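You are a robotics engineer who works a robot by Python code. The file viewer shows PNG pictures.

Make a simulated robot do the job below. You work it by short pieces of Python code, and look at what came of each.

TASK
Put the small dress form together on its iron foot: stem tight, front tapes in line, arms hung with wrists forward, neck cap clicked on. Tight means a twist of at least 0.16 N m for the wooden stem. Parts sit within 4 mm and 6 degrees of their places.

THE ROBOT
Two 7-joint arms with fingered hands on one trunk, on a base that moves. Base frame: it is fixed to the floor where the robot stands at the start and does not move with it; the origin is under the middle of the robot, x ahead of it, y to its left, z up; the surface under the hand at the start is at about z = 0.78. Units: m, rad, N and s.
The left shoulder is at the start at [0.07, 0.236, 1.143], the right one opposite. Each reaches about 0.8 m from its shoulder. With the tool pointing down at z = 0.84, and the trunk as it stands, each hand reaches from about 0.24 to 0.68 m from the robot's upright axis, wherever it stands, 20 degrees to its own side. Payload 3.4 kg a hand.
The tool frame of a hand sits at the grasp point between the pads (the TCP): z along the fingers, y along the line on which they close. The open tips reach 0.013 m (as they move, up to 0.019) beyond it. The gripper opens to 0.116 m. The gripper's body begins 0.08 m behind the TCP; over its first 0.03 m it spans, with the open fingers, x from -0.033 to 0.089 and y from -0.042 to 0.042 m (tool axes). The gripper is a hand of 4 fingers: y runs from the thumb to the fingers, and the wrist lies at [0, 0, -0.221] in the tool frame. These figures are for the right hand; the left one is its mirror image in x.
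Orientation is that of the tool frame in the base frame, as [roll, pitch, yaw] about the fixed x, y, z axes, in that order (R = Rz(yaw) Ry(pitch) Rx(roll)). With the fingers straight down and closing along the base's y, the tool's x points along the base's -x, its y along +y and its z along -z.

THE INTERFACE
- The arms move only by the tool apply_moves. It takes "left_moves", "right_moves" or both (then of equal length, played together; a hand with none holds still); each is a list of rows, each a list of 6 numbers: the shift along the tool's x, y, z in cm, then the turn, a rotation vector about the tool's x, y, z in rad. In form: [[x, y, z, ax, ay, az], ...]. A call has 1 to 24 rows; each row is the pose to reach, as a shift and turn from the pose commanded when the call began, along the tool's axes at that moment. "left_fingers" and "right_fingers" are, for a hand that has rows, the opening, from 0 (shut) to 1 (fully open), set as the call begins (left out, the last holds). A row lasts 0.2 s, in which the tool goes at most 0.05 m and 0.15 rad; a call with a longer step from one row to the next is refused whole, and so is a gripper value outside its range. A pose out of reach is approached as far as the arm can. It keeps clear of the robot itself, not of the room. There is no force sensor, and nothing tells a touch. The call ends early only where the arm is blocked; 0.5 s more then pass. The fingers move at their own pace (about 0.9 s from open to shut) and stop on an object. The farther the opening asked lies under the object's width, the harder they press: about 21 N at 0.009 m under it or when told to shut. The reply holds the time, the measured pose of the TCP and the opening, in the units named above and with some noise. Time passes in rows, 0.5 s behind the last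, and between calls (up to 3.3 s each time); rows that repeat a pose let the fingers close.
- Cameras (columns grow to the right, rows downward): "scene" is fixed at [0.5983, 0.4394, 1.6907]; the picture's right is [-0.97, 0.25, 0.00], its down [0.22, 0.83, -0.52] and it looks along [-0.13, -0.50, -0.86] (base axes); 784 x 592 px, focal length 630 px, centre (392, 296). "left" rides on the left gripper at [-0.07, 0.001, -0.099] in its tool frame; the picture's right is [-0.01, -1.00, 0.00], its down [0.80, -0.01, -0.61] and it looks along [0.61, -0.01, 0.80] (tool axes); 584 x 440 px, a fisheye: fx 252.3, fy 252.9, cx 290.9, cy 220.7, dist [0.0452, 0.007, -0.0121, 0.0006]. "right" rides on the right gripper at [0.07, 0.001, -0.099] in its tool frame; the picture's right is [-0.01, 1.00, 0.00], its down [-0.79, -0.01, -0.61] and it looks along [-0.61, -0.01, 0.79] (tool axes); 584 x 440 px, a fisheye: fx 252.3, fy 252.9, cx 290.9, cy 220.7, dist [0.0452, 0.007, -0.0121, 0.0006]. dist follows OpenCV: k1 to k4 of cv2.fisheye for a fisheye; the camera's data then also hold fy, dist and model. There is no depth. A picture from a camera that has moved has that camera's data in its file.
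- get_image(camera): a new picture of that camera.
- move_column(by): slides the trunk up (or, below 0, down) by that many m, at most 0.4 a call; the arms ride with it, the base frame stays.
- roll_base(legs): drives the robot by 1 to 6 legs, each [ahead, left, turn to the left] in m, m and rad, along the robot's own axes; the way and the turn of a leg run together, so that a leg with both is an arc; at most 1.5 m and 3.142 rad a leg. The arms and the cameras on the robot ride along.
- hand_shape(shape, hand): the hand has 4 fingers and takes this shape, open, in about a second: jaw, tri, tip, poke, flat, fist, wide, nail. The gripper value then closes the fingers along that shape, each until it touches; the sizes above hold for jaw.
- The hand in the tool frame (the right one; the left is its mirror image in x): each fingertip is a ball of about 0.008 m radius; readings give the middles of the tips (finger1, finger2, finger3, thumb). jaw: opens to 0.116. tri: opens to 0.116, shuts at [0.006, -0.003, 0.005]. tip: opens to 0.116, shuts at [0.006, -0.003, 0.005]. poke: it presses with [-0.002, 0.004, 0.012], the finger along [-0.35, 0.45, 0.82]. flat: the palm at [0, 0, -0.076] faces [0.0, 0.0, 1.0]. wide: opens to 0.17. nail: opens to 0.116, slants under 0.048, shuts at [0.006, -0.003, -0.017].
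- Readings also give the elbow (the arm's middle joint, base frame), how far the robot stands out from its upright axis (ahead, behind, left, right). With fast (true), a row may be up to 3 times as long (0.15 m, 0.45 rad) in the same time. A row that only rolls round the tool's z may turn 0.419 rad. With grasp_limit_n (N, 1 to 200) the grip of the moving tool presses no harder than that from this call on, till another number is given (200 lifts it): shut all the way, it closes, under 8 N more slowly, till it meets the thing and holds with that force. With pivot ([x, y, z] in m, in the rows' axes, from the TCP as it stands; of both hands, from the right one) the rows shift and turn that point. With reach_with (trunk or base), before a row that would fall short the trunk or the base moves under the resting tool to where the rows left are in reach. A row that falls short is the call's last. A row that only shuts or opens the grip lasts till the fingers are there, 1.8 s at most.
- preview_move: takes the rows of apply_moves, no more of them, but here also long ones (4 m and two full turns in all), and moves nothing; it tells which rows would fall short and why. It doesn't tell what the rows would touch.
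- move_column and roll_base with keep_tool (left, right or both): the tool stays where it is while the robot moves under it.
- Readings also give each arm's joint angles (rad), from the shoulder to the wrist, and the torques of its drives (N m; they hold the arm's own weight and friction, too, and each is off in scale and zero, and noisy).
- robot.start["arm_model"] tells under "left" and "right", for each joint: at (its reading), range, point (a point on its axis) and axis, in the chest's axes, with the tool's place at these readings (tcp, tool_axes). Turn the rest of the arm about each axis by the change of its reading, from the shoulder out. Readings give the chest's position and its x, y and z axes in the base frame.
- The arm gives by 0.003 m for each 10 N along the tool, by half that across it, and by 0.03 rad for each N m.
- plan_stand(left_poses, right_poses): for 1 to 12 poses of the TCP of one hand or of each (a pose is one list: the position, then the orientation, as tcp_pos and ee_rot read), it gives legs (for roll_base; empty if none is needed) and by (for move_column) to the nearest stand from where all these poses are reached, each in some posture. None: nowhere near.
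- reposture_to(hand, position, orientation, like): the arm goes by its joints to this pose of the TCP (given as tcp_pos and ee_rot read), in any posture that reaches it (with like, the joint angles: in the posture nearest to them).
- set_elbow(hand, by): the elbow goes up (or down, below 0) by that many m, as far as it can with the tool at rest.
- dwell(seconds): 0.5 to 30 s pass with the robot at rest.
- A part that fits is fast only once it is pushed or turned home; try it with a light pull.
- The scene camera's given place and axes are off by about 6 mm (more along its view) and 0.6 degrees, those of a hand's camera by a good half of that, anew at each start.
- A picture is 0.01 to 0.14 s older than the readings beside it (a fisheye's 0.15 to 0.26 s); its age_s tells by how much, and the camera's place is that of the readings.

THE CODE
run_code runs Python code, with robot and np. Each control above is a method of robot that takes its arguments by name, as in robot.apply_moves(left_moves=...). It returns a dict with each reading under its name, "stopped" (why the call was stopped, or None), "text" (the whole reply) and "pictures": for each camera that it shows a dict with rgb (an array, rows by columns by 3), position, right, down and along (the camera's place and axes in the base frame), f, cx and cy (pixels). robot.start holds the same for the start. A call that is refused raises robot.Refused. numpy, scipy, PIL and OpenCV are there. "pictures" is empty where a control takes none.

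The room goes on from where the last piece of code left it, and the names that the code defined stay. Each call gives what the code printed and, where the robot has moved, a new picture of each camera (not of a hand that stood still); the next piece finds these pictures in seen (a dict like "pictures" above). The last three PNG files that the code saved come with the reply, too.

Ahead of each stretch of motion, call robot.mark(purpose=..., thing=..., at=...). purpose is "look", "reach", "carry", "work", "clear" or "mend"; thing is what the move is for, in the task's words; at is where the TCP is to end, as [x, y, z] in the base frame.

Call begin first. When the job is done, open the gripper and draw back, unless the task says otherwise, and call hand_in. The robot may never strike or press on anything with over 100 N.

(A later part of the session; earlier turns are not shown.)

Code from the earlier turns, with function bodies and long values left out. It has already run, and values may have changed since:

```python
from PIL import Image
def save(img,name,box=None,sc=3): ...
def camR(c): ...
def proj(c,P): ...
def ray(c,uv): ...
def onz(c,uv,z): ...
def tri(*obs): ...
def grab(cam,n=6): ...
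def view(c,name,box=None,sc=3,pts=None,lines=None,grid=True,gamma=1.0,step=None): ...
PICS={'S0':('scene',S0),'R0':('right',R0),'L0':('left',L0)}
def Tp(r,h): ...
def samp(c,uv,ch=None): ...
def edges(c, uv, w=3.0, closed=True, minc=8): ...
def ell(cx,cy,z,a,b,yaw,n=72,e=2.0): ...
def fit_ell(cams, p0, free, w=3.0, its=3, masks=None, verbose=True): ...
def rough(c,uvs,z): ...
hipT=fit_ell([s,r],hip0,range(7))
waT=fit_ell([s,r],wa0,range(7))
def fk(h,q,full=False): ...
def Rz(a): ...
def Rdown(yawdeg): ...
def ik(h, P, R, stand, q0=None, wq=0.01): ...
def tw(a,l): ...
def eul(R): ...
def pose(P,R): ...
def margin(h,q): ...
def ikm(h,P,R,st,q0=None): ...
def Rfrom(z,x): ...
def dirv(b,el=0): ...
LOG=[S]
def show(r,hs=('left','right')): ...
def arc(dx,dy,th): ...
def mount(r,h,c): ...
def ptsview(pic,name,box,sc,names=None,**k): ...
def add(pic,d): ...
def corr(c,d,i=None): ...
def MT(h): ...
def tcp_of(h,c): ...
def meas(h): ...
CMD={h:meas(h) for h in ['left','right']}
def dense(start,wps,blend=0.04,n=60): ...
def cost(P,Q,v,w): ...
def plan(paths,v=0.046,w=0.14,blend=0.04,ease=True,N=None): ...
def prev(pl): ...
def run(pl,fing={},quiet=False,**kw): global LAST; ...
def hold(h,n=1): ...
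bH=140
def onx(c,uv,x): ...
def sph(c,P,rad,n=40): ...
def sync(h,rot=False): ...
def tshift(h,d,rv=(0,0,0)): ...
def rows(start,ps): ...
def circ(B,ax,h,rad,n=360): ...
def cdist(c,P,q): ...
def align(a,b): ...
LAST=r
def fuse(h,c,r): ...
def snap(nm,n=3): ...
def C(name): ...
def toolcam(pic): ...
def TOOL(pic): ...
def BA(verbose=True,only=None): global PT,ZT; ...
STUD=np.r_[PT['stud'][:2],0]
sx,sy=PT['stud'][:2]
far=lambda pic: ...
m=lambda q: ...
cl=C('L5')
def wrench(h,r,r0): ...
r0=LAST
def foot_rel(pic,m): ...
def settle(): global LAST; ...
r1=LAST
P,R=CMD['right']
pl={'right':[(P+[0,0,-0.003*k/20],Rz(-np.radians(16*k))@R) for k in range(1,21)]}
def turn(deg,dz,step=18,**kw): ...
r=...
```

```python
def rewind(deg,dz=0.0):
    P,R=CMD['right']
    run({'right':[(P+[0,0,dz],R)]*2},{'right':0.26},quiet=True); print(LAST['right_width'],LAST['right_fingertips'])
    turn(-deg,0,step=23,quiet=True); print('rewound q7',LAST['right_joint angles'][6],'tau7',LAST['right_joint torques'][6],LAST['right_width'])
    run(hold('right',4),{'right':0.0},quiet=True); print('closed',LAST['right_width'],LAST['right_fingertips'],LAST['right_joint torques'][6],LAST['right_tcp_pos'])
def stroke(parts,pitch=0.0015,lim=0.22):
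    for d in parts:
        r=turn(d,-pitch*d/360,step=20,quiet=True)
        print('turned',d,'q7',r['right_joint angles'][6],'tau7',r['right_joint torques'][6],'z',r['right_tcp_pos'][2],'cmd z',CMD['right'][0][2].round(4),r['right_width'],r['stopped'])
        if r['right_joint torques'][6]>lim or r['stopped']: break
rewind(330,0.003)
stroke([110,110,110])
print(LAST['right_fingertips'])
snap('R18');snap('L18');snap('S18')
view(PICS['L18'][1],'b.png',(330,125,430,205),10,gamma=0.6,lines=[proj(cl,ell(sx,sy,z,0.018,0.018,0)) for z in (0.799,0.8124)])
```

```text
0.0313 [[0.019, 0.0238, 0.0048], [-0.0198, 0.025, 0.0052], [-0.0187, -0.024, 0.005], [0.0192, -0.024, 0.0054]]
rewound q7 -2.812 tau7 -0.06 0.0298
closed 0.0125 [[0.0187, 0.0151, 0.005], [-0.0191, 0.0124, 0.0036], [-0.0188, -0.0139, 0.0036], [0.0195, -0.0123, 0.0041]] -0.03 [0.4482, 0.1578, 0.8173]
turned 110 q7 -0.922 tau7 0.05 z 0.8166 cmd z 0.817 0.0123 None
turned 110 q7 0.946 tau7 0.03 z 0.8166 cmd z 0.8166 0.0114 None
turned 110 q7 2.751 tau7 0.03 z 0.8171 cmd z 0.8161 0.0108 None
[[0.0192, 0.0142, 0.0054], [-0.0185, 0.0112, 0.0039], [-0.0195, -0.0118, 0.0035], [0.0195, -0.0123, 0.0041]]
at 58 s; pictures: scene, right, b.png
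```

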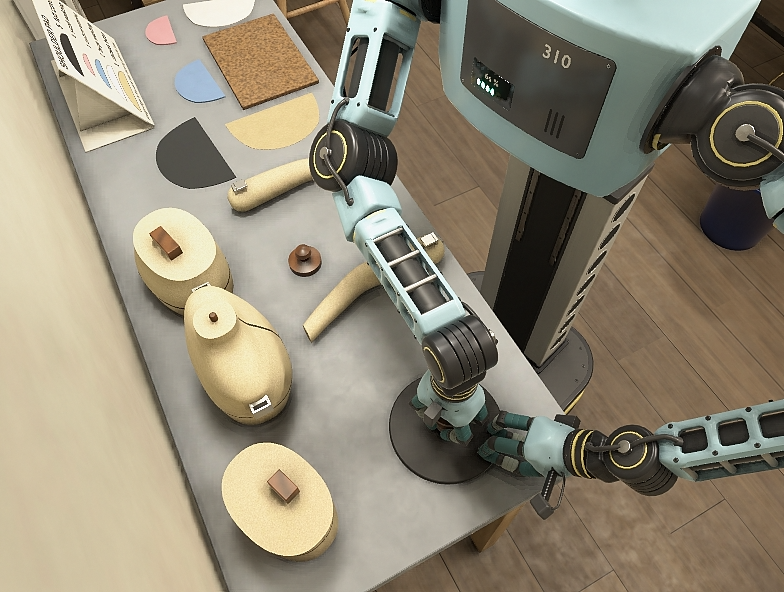

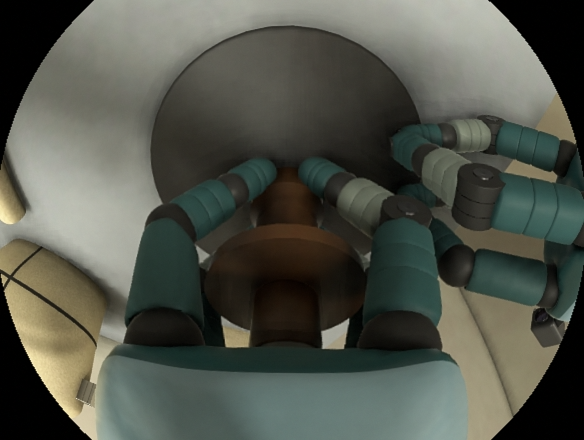

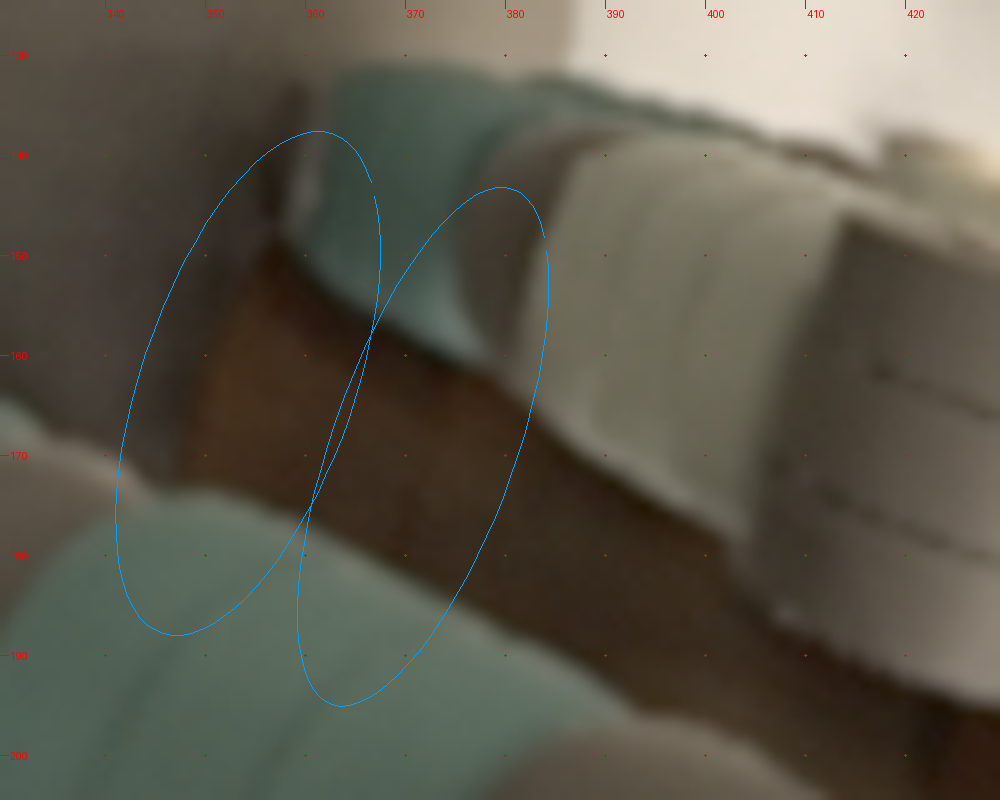

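```python
rewind(330,0.001)
stroke([80,85,85,80])
print(LAST['right_fingertips'])
snap('R18');snap('L18');snap('S18')
view(PICS['L18'][1],'b.png',(330,125,430,205),10,gamma=0.6,lines=[proj(cl,ell(sx,sy,z,0.018,0.018,0)) for z in (0.799,0.8124)])
```

```text
0.0302 [[0.0189, 0.025, 0.0049], [-0.019, 0.024, 0.005], [-0.0189, -0.0237, 0.0043], [0.0184, -0.0224, 0.0046]]
rewound q7 -2.82 tau7 -0.07 0.0302
closed 0.012 [[0.0187, 0.018, 0.0035], [-0.0189, 0.007, 0.004], [-0.0188, -0.0054, 0.0046], [0.0195, -0.0149, 0.0037]] -0.09 [0.4514, 0.1582, 0.8172]
turned 80 q7 -1.44 tau7 0.05 z 0.8165 cmd z 0.8168 0.0117 None
turned 85 q7 0.016 tau7 -0.01 z 0.8159 cmd z 0.8164 0.0113 None
turned 85 q7 1.438 tau7 0.05 z 0.8159 cmd z 0.8161 0.0112 None
turned 80 q7 2.758 tau7 0.03 z 0.8155 cmd z 0.8158 0.0113 None
[[0.0182, 0.0178, 0.0035], [-0.0191, 0.0069, 0.0038], [-0.0187, -0.0048, 0.003], [0.0199, -0.0148, 0.0042]]
at 70 s; pictures: scene, b.png
```

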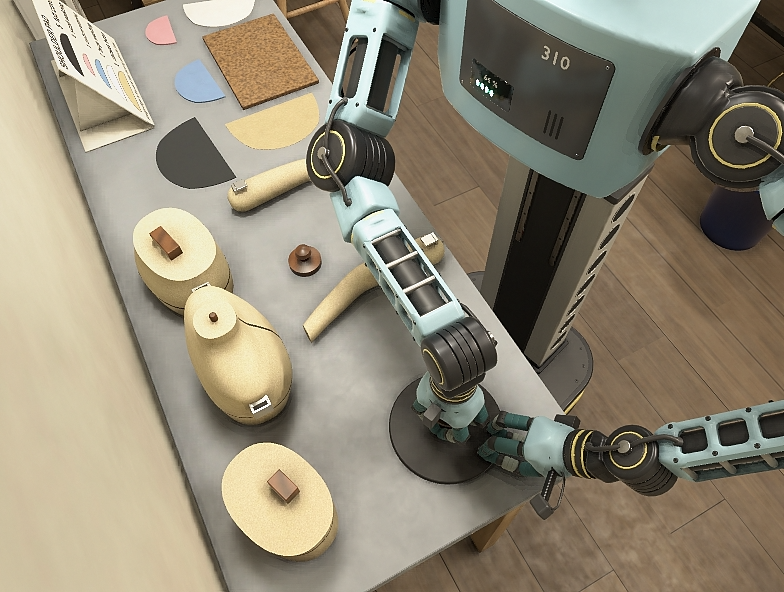

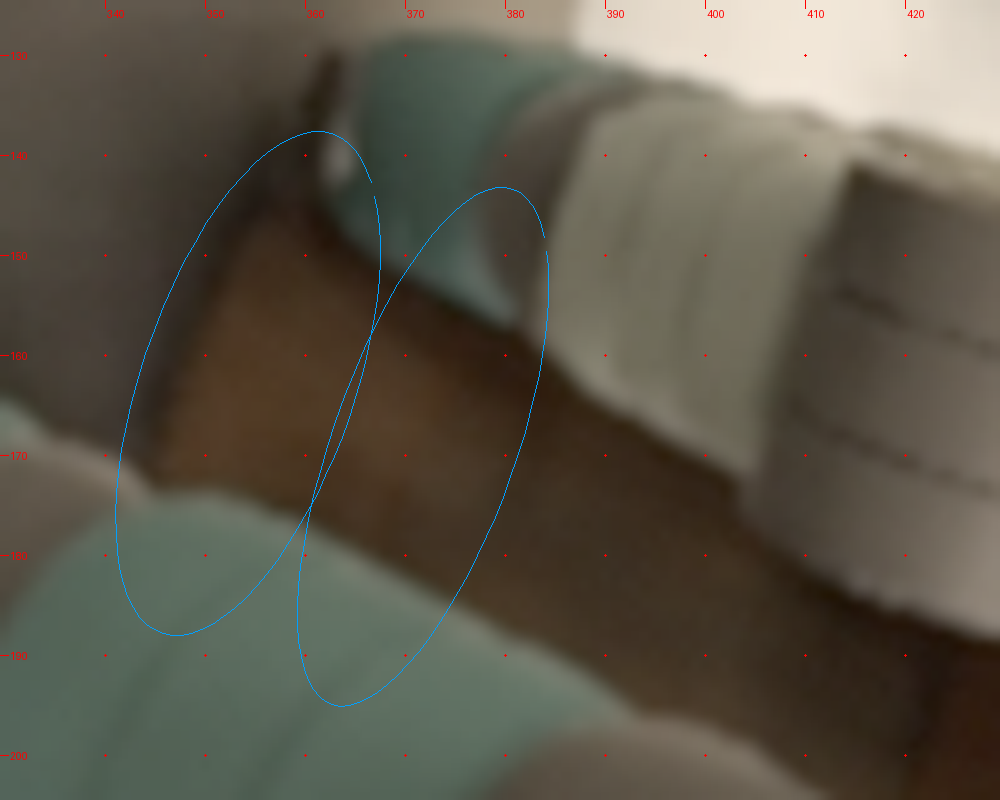

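```python
def rewind(deg,dz=0.0):
    P,R=CMD['right']
    run({'right':[(P+[0,0,dz],R)]*2},{'right':0.28},quiet=True)
    turn(-deg,0,step=23,quiet=True); p=(meas('right')[0]+LAST['right_tcp_pos'])/2; e=np.r_[(STUD-p)[:2],0]
    print('rewound q7',LAST['right_joint angles'][6],'tau7',LAST['right_joint torques'][6],'off',e*1000)
    P,R=CMD['right']
    run({'right':[(P+e*0.8,R)]*4},{'right':0.0},quiet=True); print('closed',LAST['right_width'],LAST['right_fingertips'],LAST['right_joint torques'][6],LAST['right_tcp_pos'])
rewind(330,0.001)
stroke([60,60,50,50,55,55])
print(LAST['right_fingertips'])
snap('R18');snap('L18');snap('S18')
view(PICS['L18'][1],'b.png',(330,125,430,205),10,gamma=0.6,lines=[proj(cl,ell(sx,sy,z,0.018,0.018,0)) for z in (0.799,0.8124)])
```

```text
rewound q7 -2.82 tau7 -0.07 off [ 0.4571 -0.3063  0.    ]
closed 0.0125 [[0.0192, 0.0143, 0.0047], [-0.0195, 0.011, 0.0035], [-0.0189, -0.0092, 0.0047], [0.0191, -0.0148, 0.0031]] -0.03 [0.4499, 0.1578, 0.8167]
turned 60 q7 -1.782 tau7 0.04 z 0.8163 cmd z 0.8165 0.0131 None
turned 60 q7 -0.744 tau7 -0.04 z 0.8157 cmd z 0.8163 0.013 None
turned 50 q7 0.098 tau7 0.02 z 0.8153 cmd z 0.816 0.013 None
turned 50 q7 0.953 tau7 0.05 z 0.8168 cmd z 0.8158 0.0133 None
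turned 55 q7 1.866 tau7 0.01 z 0.8147 cmd z 0.8156 0.0132 None
turned 55 q7 2.765 tau7 0.0 z 0.8153 cmd z 0.8154 0.0138 None
[[0.0194, 0.0146, 0.004], [-0.0193, 0.0117, 0.0046], [-0.0193, -0.0079, 0.004], [0.019, -0.0137, 0.0043]]
at 84 s; pictures: scene, b.png
```

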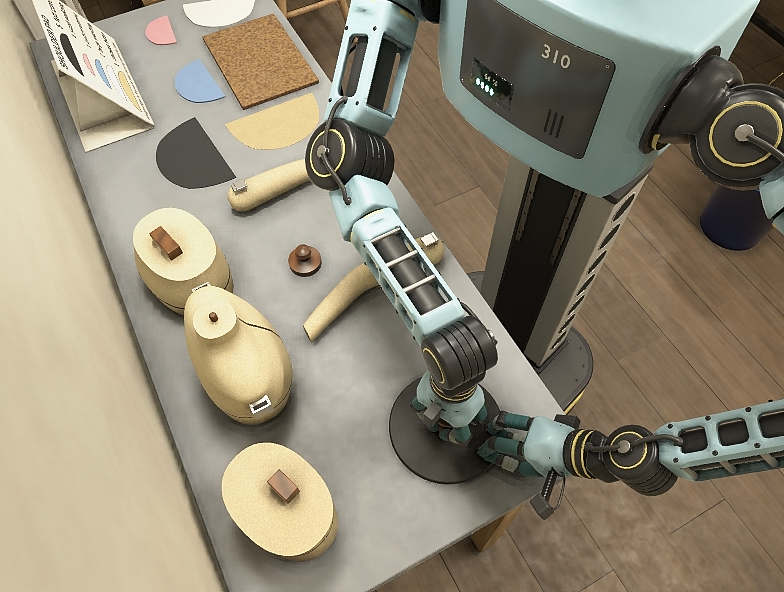

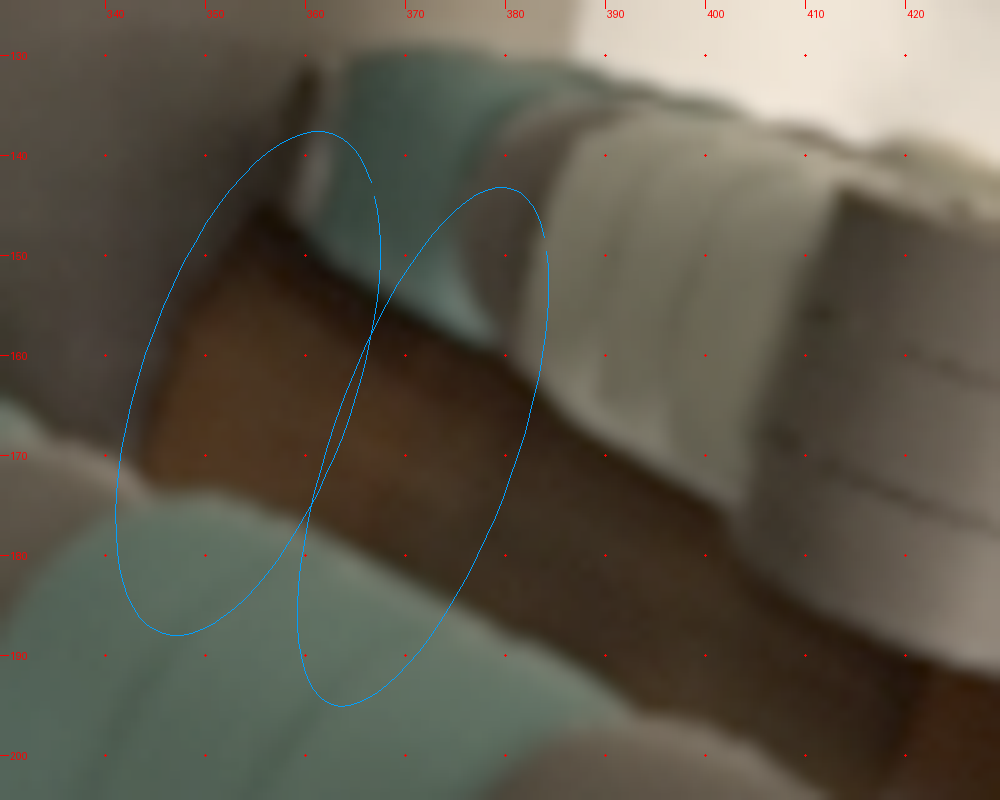

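```python
rewind(330,0.001)
stroke([50,40,40,40,40,40,40,40],lim=0.15)
print(LAST['right_fingertips'])
snap('R18');snap('L18');snap('S18')
view(PICS['L18'][1],'b.png',(330,125,430,205),10,gamma=0.6,lines=[proj(cl,ell(sx,sy,z,0.018,0.018,0)) for z in (0.799,0.8124)])
```

```text
rewound q7 -2.82 tau7 -0.05 off [-0.3811  0.3731  0.    ]
closed 0.0128 [[0.0195, 0.0155, 0.0038], [-0.0189, 0.0119, 0.0044], [-0.0195, -0.0119, 0.0045], [0.0195, -0.013, 0.0042]] -0.01 [0.4478, 0.1577, 0.8166]
turned 50 q7 -1.946 tau7 -0.07 z 0.8166 cmd z 0.8162 0.0129 None
turned 40 q7 -1.25 tau7 0.03 z 0.8161 cmd z 0.816 0.013 None
turned 40 q7 -0.572 tau7 0.26 z 0.8161 cmd z 0.8158 0.0124 None
[[0.0193, 0.0133, 0.0041], [-0.0189, 0.0119, 0.0044], [-0.0187, -0.0107, 0.004], [0.0191, -0.0143, 0.0041]]
at 95 s; pictures: scene, right, b.png
```

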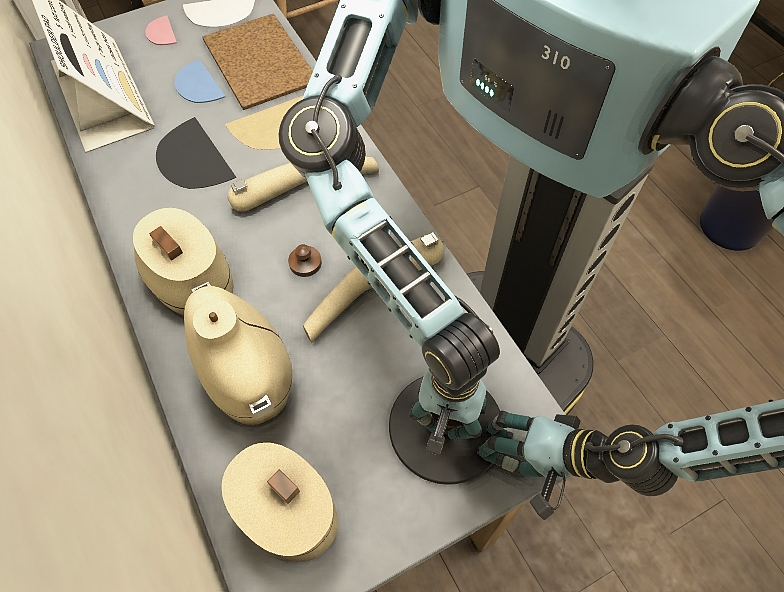

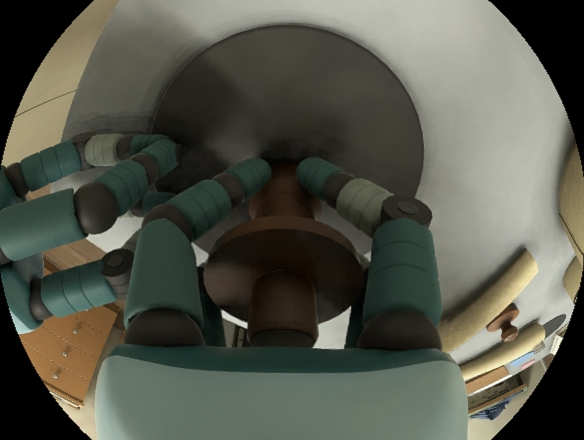

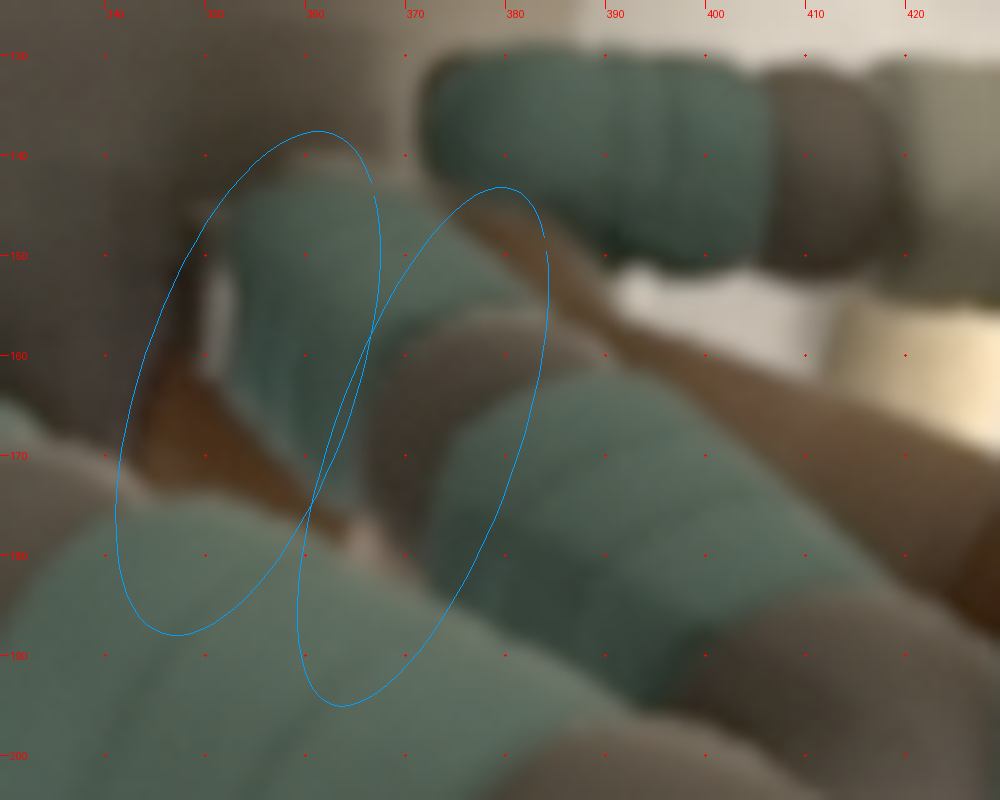

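```python
a=[settle()['right_joint torques'][6] for i in range(2)]; print('before',a)
Ra=snap('R19')
r=turn(9,0,step=5,quiet=True); a=[r['right_joint torques'][6]]+[settle()['right_joint torques'][6] for i in range(3)]; print('after',a,np.mean(a),LAST['right_joint angles'][6],LAST['right_fingertips'])
Rb_=snap('R20')
view(Ra,'a.png',(190,150,380,350),5,gamma=0.45); view(Rb_,'b.png',(190,150,380,350),5,gamma=0.45)
```

```text
before [0.23, 0.27]
after [0.35, 0.36, 0.38, 0.39] 0.37 -0.429 [[0.0196, 0.0124, 0.0038], [-0.0189, 0.0119, 0.0044], [-0.0185, -0.0104, 0.0041], [0.0176, -0.0144, 0.0041]]
at 99 s; pictures: scene, right, a.png, b.png
```

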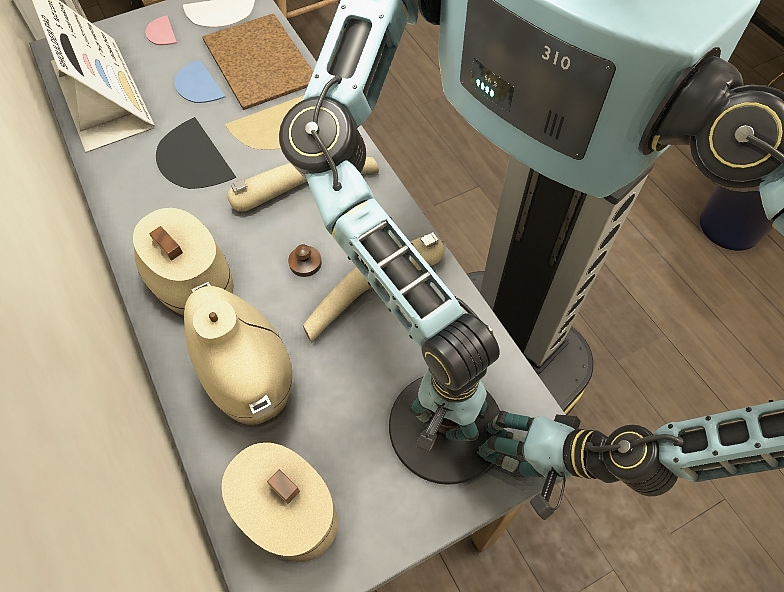

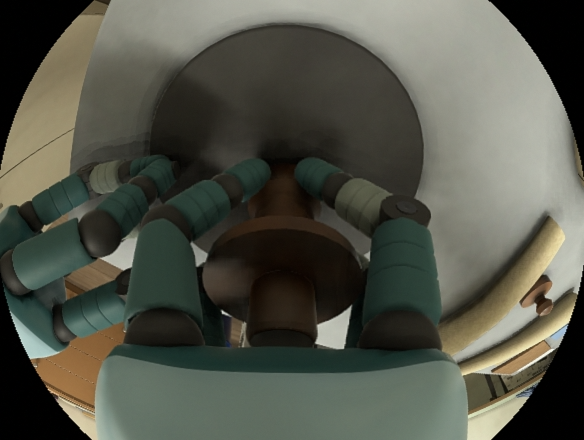

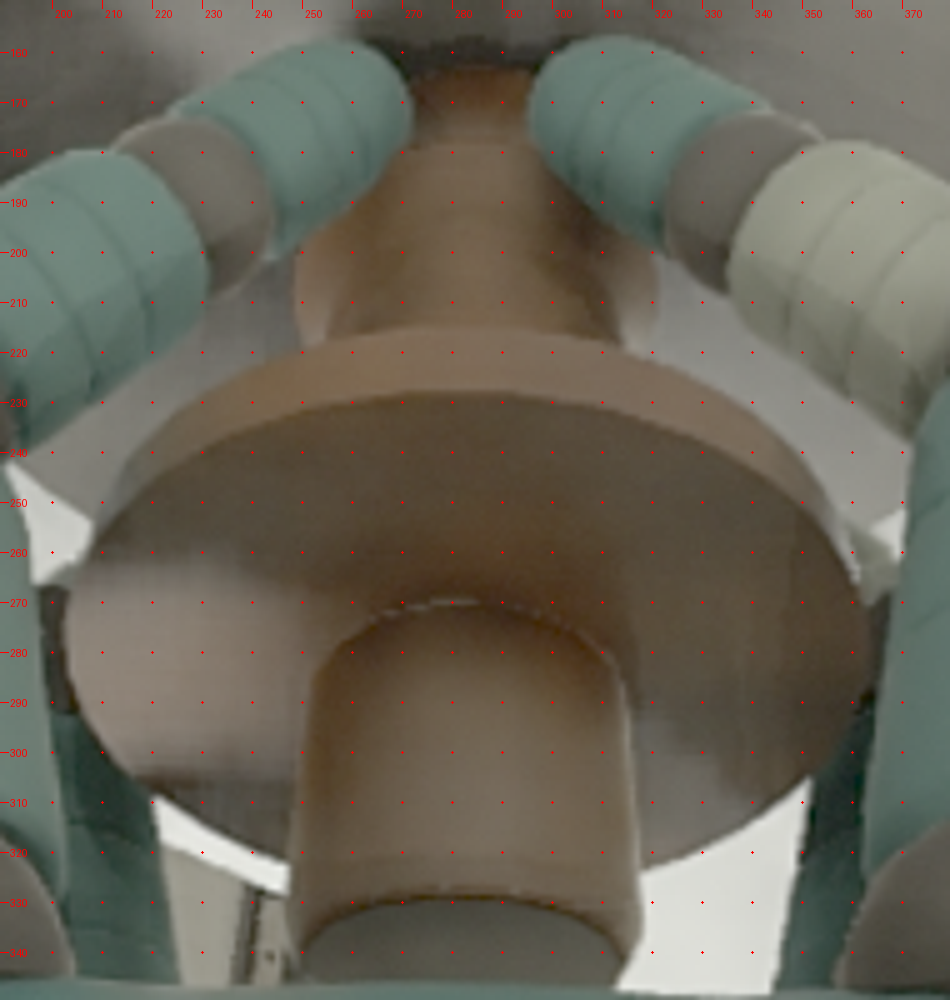

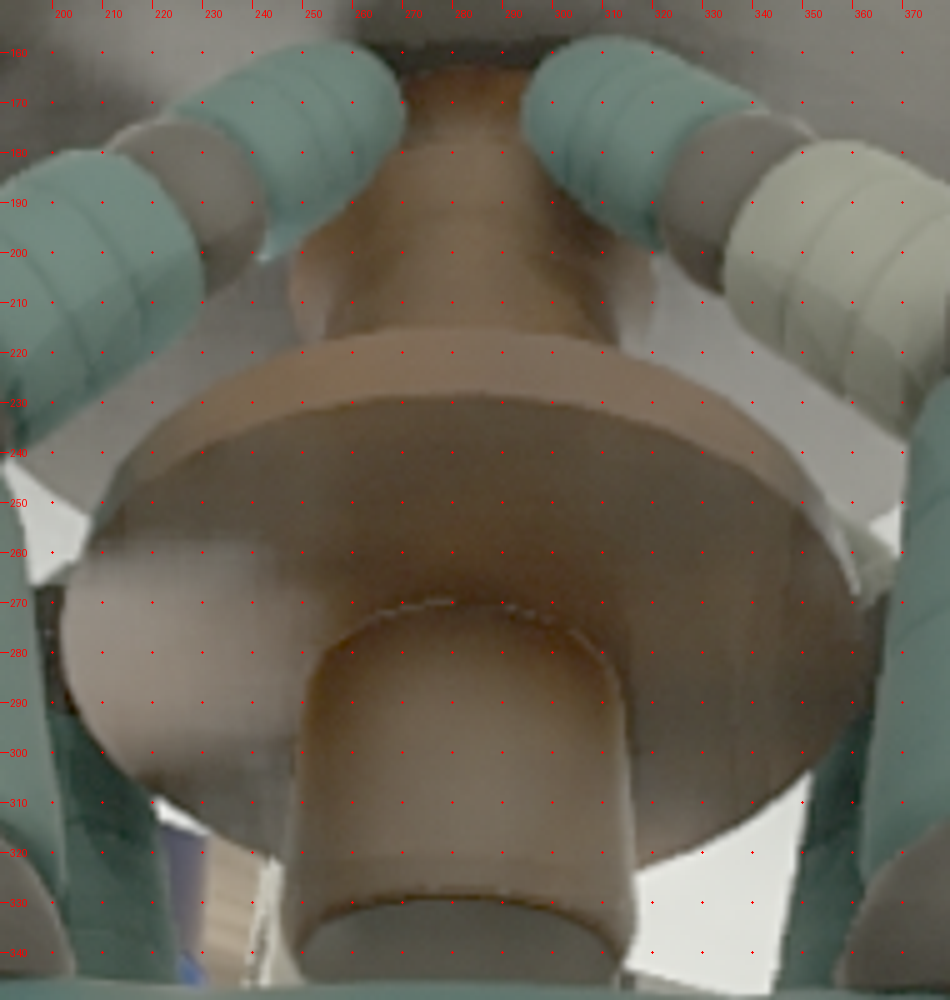

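```python
hipT=fit_ell([C('S0'),C('R0'),C('R1'),C('R2')],hipT+[0.001,0.002,0.003,0,0,0,0],range(7),w=4,masks=[None,None,None,lambda q:q[:,1]<338])
waT=fit_ell([C('S0'),C('R0'),C('L1'),C('R8')],waT+[0.001,0.001,0.003,0,0,0,0],range(7),w=4,masks=[None,None,lambda q:q[:,1]>3,lambda q:q[:,0]>465])
ht=np.array([PT[k] for k in ['hA','hB','hC','hD']]); wt=np.array([PT[k] for k in ['wA','wB','wC','wD']])
for t,T in [(ht,hipT),(wt,waT)]:
    c=t.mean(0); d=(t[2]+t[3]-t[0]-t[1])/2; e=(t[1]+t[2]-t[0]-t[3])/2
    print('tenon',c,np.linalg.norm(d),np.linalg.norm(e),np.degrees(np.arctan2(d[1],d[0]))-90,'offset',Rz(-T[5])[:2,:2]@(c[:2]-T[:2]))
HT=ht.mean(0); yawH=np.degrees(hipT[5])+90
robot.mark(purpose='clear',thing='wooden stem',at=[0.448,0.158,0.92])
Pl,Rl=CMD['left']; P,R=CMD['right']
r=run({'right':[(P,R)]*3,'left':[(Pl+[0,0,0.008]+0.004*dirv(bH),Rl),(Pl+[0,0,0.014]+0.035*dirv(bH),Rl),(Pl+[0,0,0.014]+0.07*dirv(bH),Rl)]},{'right':0.48},quiet=True,grasp_limit_n=200); print(r['right_width'])
robot.mark(purpose='reach',thing='hip piece',at=[float(HT[0]),float(HT[1]),0.895])
pl=plan({'right':[(P+[0,0,0.125],R),(np.array([0.6,-0.1,1.0]),Rdown(160)),(np.r_[HT[:2]+[-0.02,0],0.99],Rdown(yawH+3)),(np.r_[HT[:2],0.94],Rdown(yawH))]},blend=0.035)
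rp=prev(pl)
if 'every row is in reach' in rp['text']:
    r=run(pl); settle(); snap('R21'); snap('L21'); snap('S21')
    ptsview('R21','a.png',(130,40,450,330),4)
    ptsview('L21','b.png',(300,60,584,330),4)
```

```text
fit [ 0.7864 -0.2104  0.8787  0.054   0.0769  0.4854  2.2953] yaw deg 27.8 med res 0.14 [90, 89, 89, 63]
fit [0.699  0.2149 0.864  0.0571 0.0789 0.5684 2.3047] yaw deg 32.6 med res 0.11 [90, 79, 67, 61]
tenon [ 0.796  -0.2055  0.8978] 0.05207778410389171 0.02062644149281649 27.902796010444035 offset [ 0.0108 -0.0002]
tenon [0.6872 0.207  0.8829] 0.03477236740770416 0.02065527958083147 32.59262786717741 offset [-0.0142 -0.0003]
0.0556
19 rows; every row is in reach
right fingertips at the last pose, as now bent (base frame): [[0.774, -0.241, 0.936], [0.756, -0.207, 0.936], [0.82, -0.174, 0.937], [0.838, -0.208, 0.936]]
t 105.4 stopped None base [0.1972, -0.1493, 0.519] chest [0.2005, -0.1494, 1.2244]
right p [ 0.7972 -0.2085  0.9393] rot [-3.14   0.    -1.085] w 0.0556 
   q [ 1.182  1.115 -1.262  1.642 -1.744  1.534  0.539] 
   tau [ 9.66  2.37  6.36  0.87 -0.01 -0.26  0.01] elbow [0.6129, -0.4544, 1.1774]
    right meas [ 0.7956 -0.2084  0.9396] err mm [-0.36 -2.95 -0.36] rot err [ 0.0033 -0.0019  0.0005]
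R21 hA [301.5 137.3]
R21 hB [265.7 138.2]
R21 hC [271.  210.7]
R21 hD [300.2 210.6]
R21 hDb [299.9 197.7]
R21 capknob [423.6 226.9]
R21 sR1 [294.  286.7]
R21 sR2 [264.4 283.9]
L21 stud [391.4 143.8]
L21 hA [484.4 139.3]
L21 hB [486.7 131.9]
L21 hC [488.4 127.9]
L21 hD [486.2 135.6]
L21 hDb [479.5 133.2]
L21 stemtop [466.2 155.4]
L21 neckpin [544.2 110.9]
L21 hookB [443.4 187.1]
L21 hookA [396.2 267.3]
L21 cork1 [424.  225.5]
L21 cork2 [422.2 218.8]
L21 cork3 [408.3 258.3]
L21 blue1 [422.7 215. ]
L21 blue2 [425.1 217.5]
L21 pink1 [427.7 214.7]
L21 pink2 [427.3 219.2]
L21 capknob [430.1 183.5]
L21 sR1 [489.7 126.2]
L21 sR2 [493.1 115.5]
L21 sL4 [509.8  62.5]
L21 blk1 [426.6 188.6]
at 106 s; pictures: scene, right, left, a.png, b.png
```

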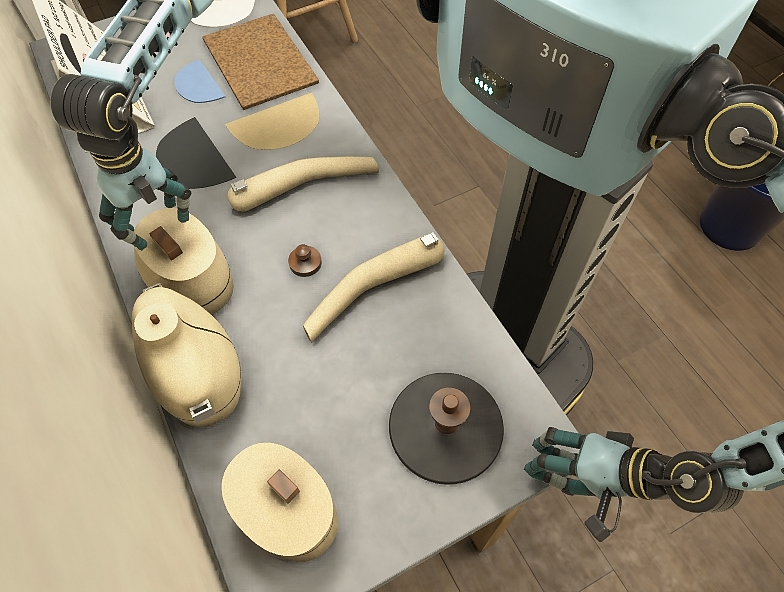

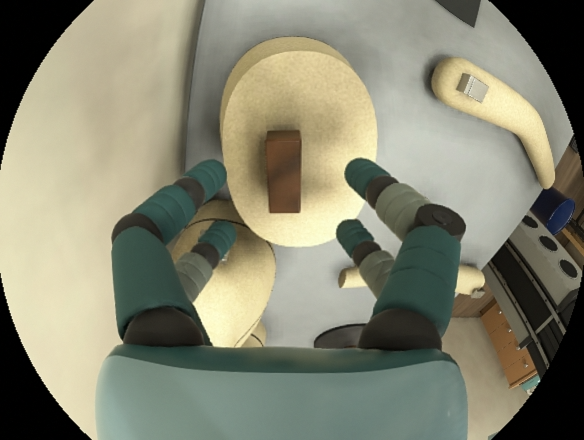

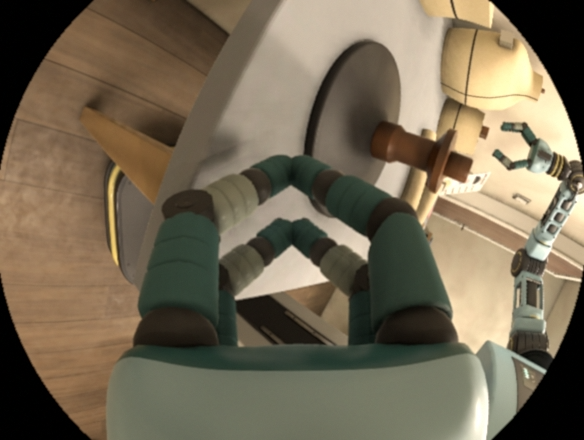

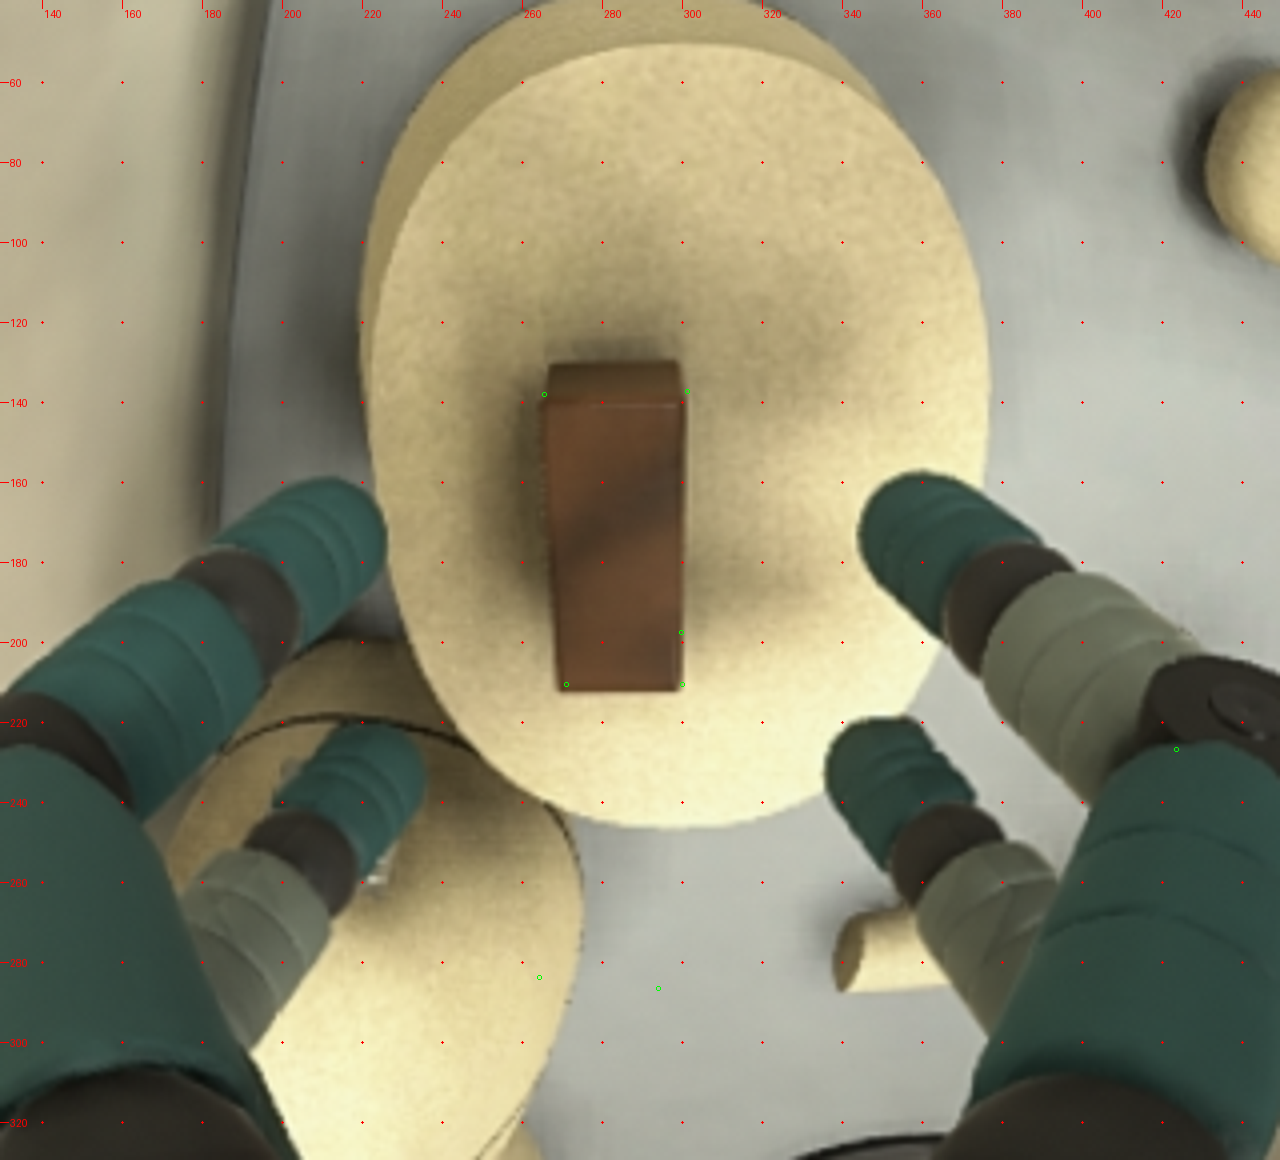

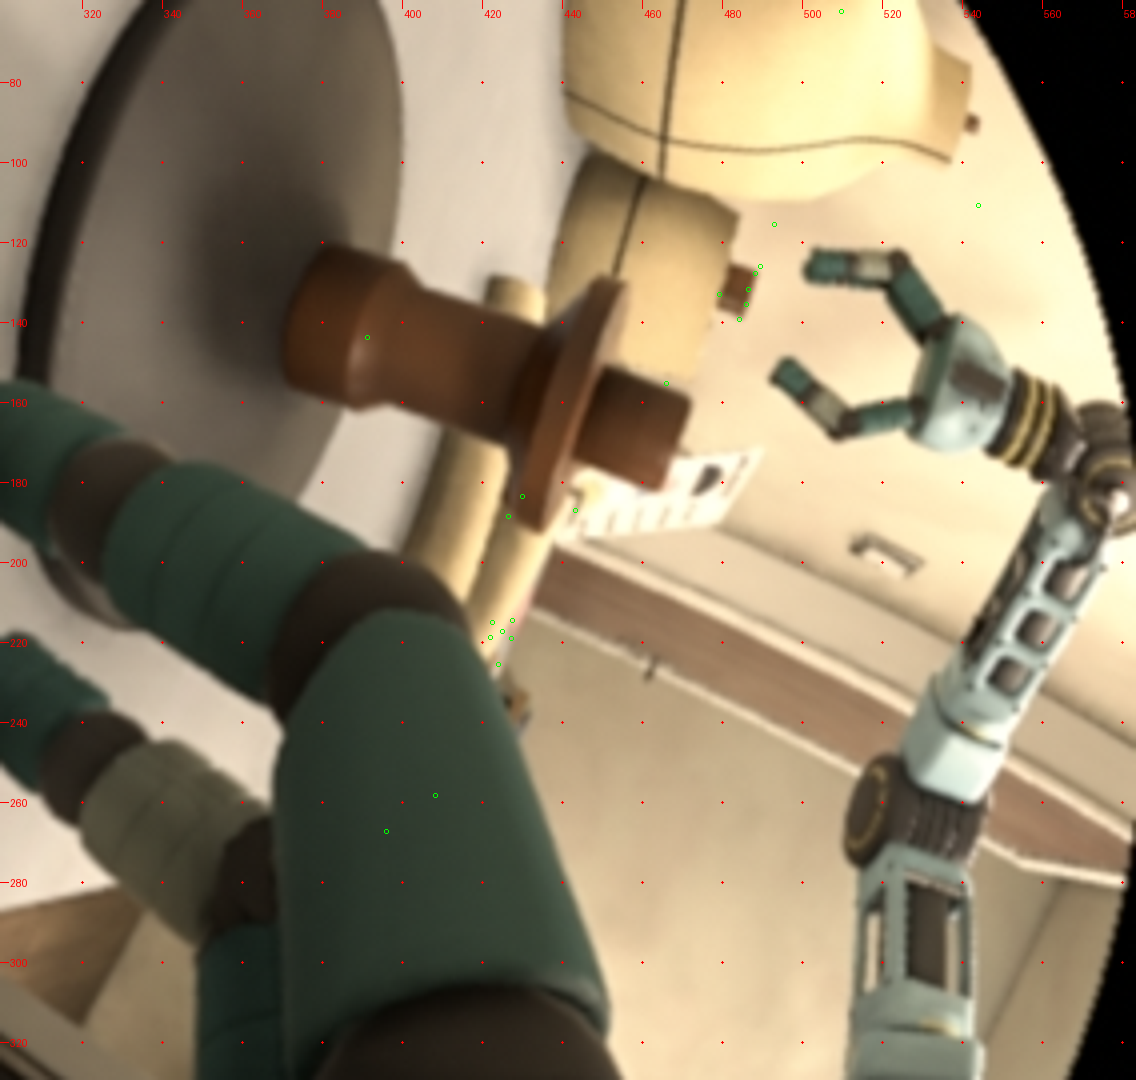

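```python
S21=PICS['S21'][1]
d=np.abs(S21['rgb']-PICS['S2'][1]['rgb']).mean(2)
Image.fromarray(np.clip(d*4,0,255).astype(np.uint8)).resize((1176,888)).save('c.png')
view(S21,'a.png',(115,270,255,440),7)
view(PICS['L21'][1],'b.png',(400,0,570,150),7)
print(LOG[-2]['text'])
```

```text
t: 105.4
left_tcp_pos: [0.3428, 0.2473, 0.8173]
left_ee_rot: [-2.301, 0.0, -2.273]
left_width: 0.0
left_shape: jaw
left_fingertips: [[-0.0196, 0.0062, 0.0045], [0.0194, 0.0055, 0.0039], [0.019, -0.0042, 0.0048], [-0.0186, -0.0035, 0.0042]]
left_joint angles: [0.674, 1.562, -1.599, 1.929, -0.454, 0.471, -2.037]
left_joint torques: [4.25, 8.13, 3.04, 0.95, 0.21, 0.35, 0.05]
left_elbow: [0.0204, 0.3348, 1.1998]
right_tcp_pos: [0.7972, -0.2085, 0.9393]
right_ee_rot: [-3.14, 0.0, -1.085]
right_width: 0.0556
right_shape: jaw
right_fingertips: [[0.0182, 0.0367, 0.0043], [-0.0189, 0.0355, 0.0052], [-0.019, -0.0358, 0.0045], [0.019, -0.0359, 0.0049]]
right_joint angles: [1.182, 1.115, -1.262, 1.642, -1.744, 1.534, 0.539]
right_joint torques: [9.66, 2.37, 6.36, 0.87, -0.01, -0.26, 0.01]
right_elbow: [0.6129, -0.4544, 1.1774]
right joints allow a turn about the tool's z of: [2.443, -3.491]
trunk travel left (down, up): [-0.73, 0.21]
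robot x, y, heading: [0.1972, -0.1493, 0.519]
stands out: [0.556, 0.263, 0.569, 0.537]
chest position: [0.2005, -0.1494, 1.2244]
chest axes: [[0.8667, 0.4989, -0.0019], [-0.4989, 0.8667, -0.0002], [0.0016, 0.0011, 1.0]]
at 106 s; pictures: c.png, a.png, b.png
```

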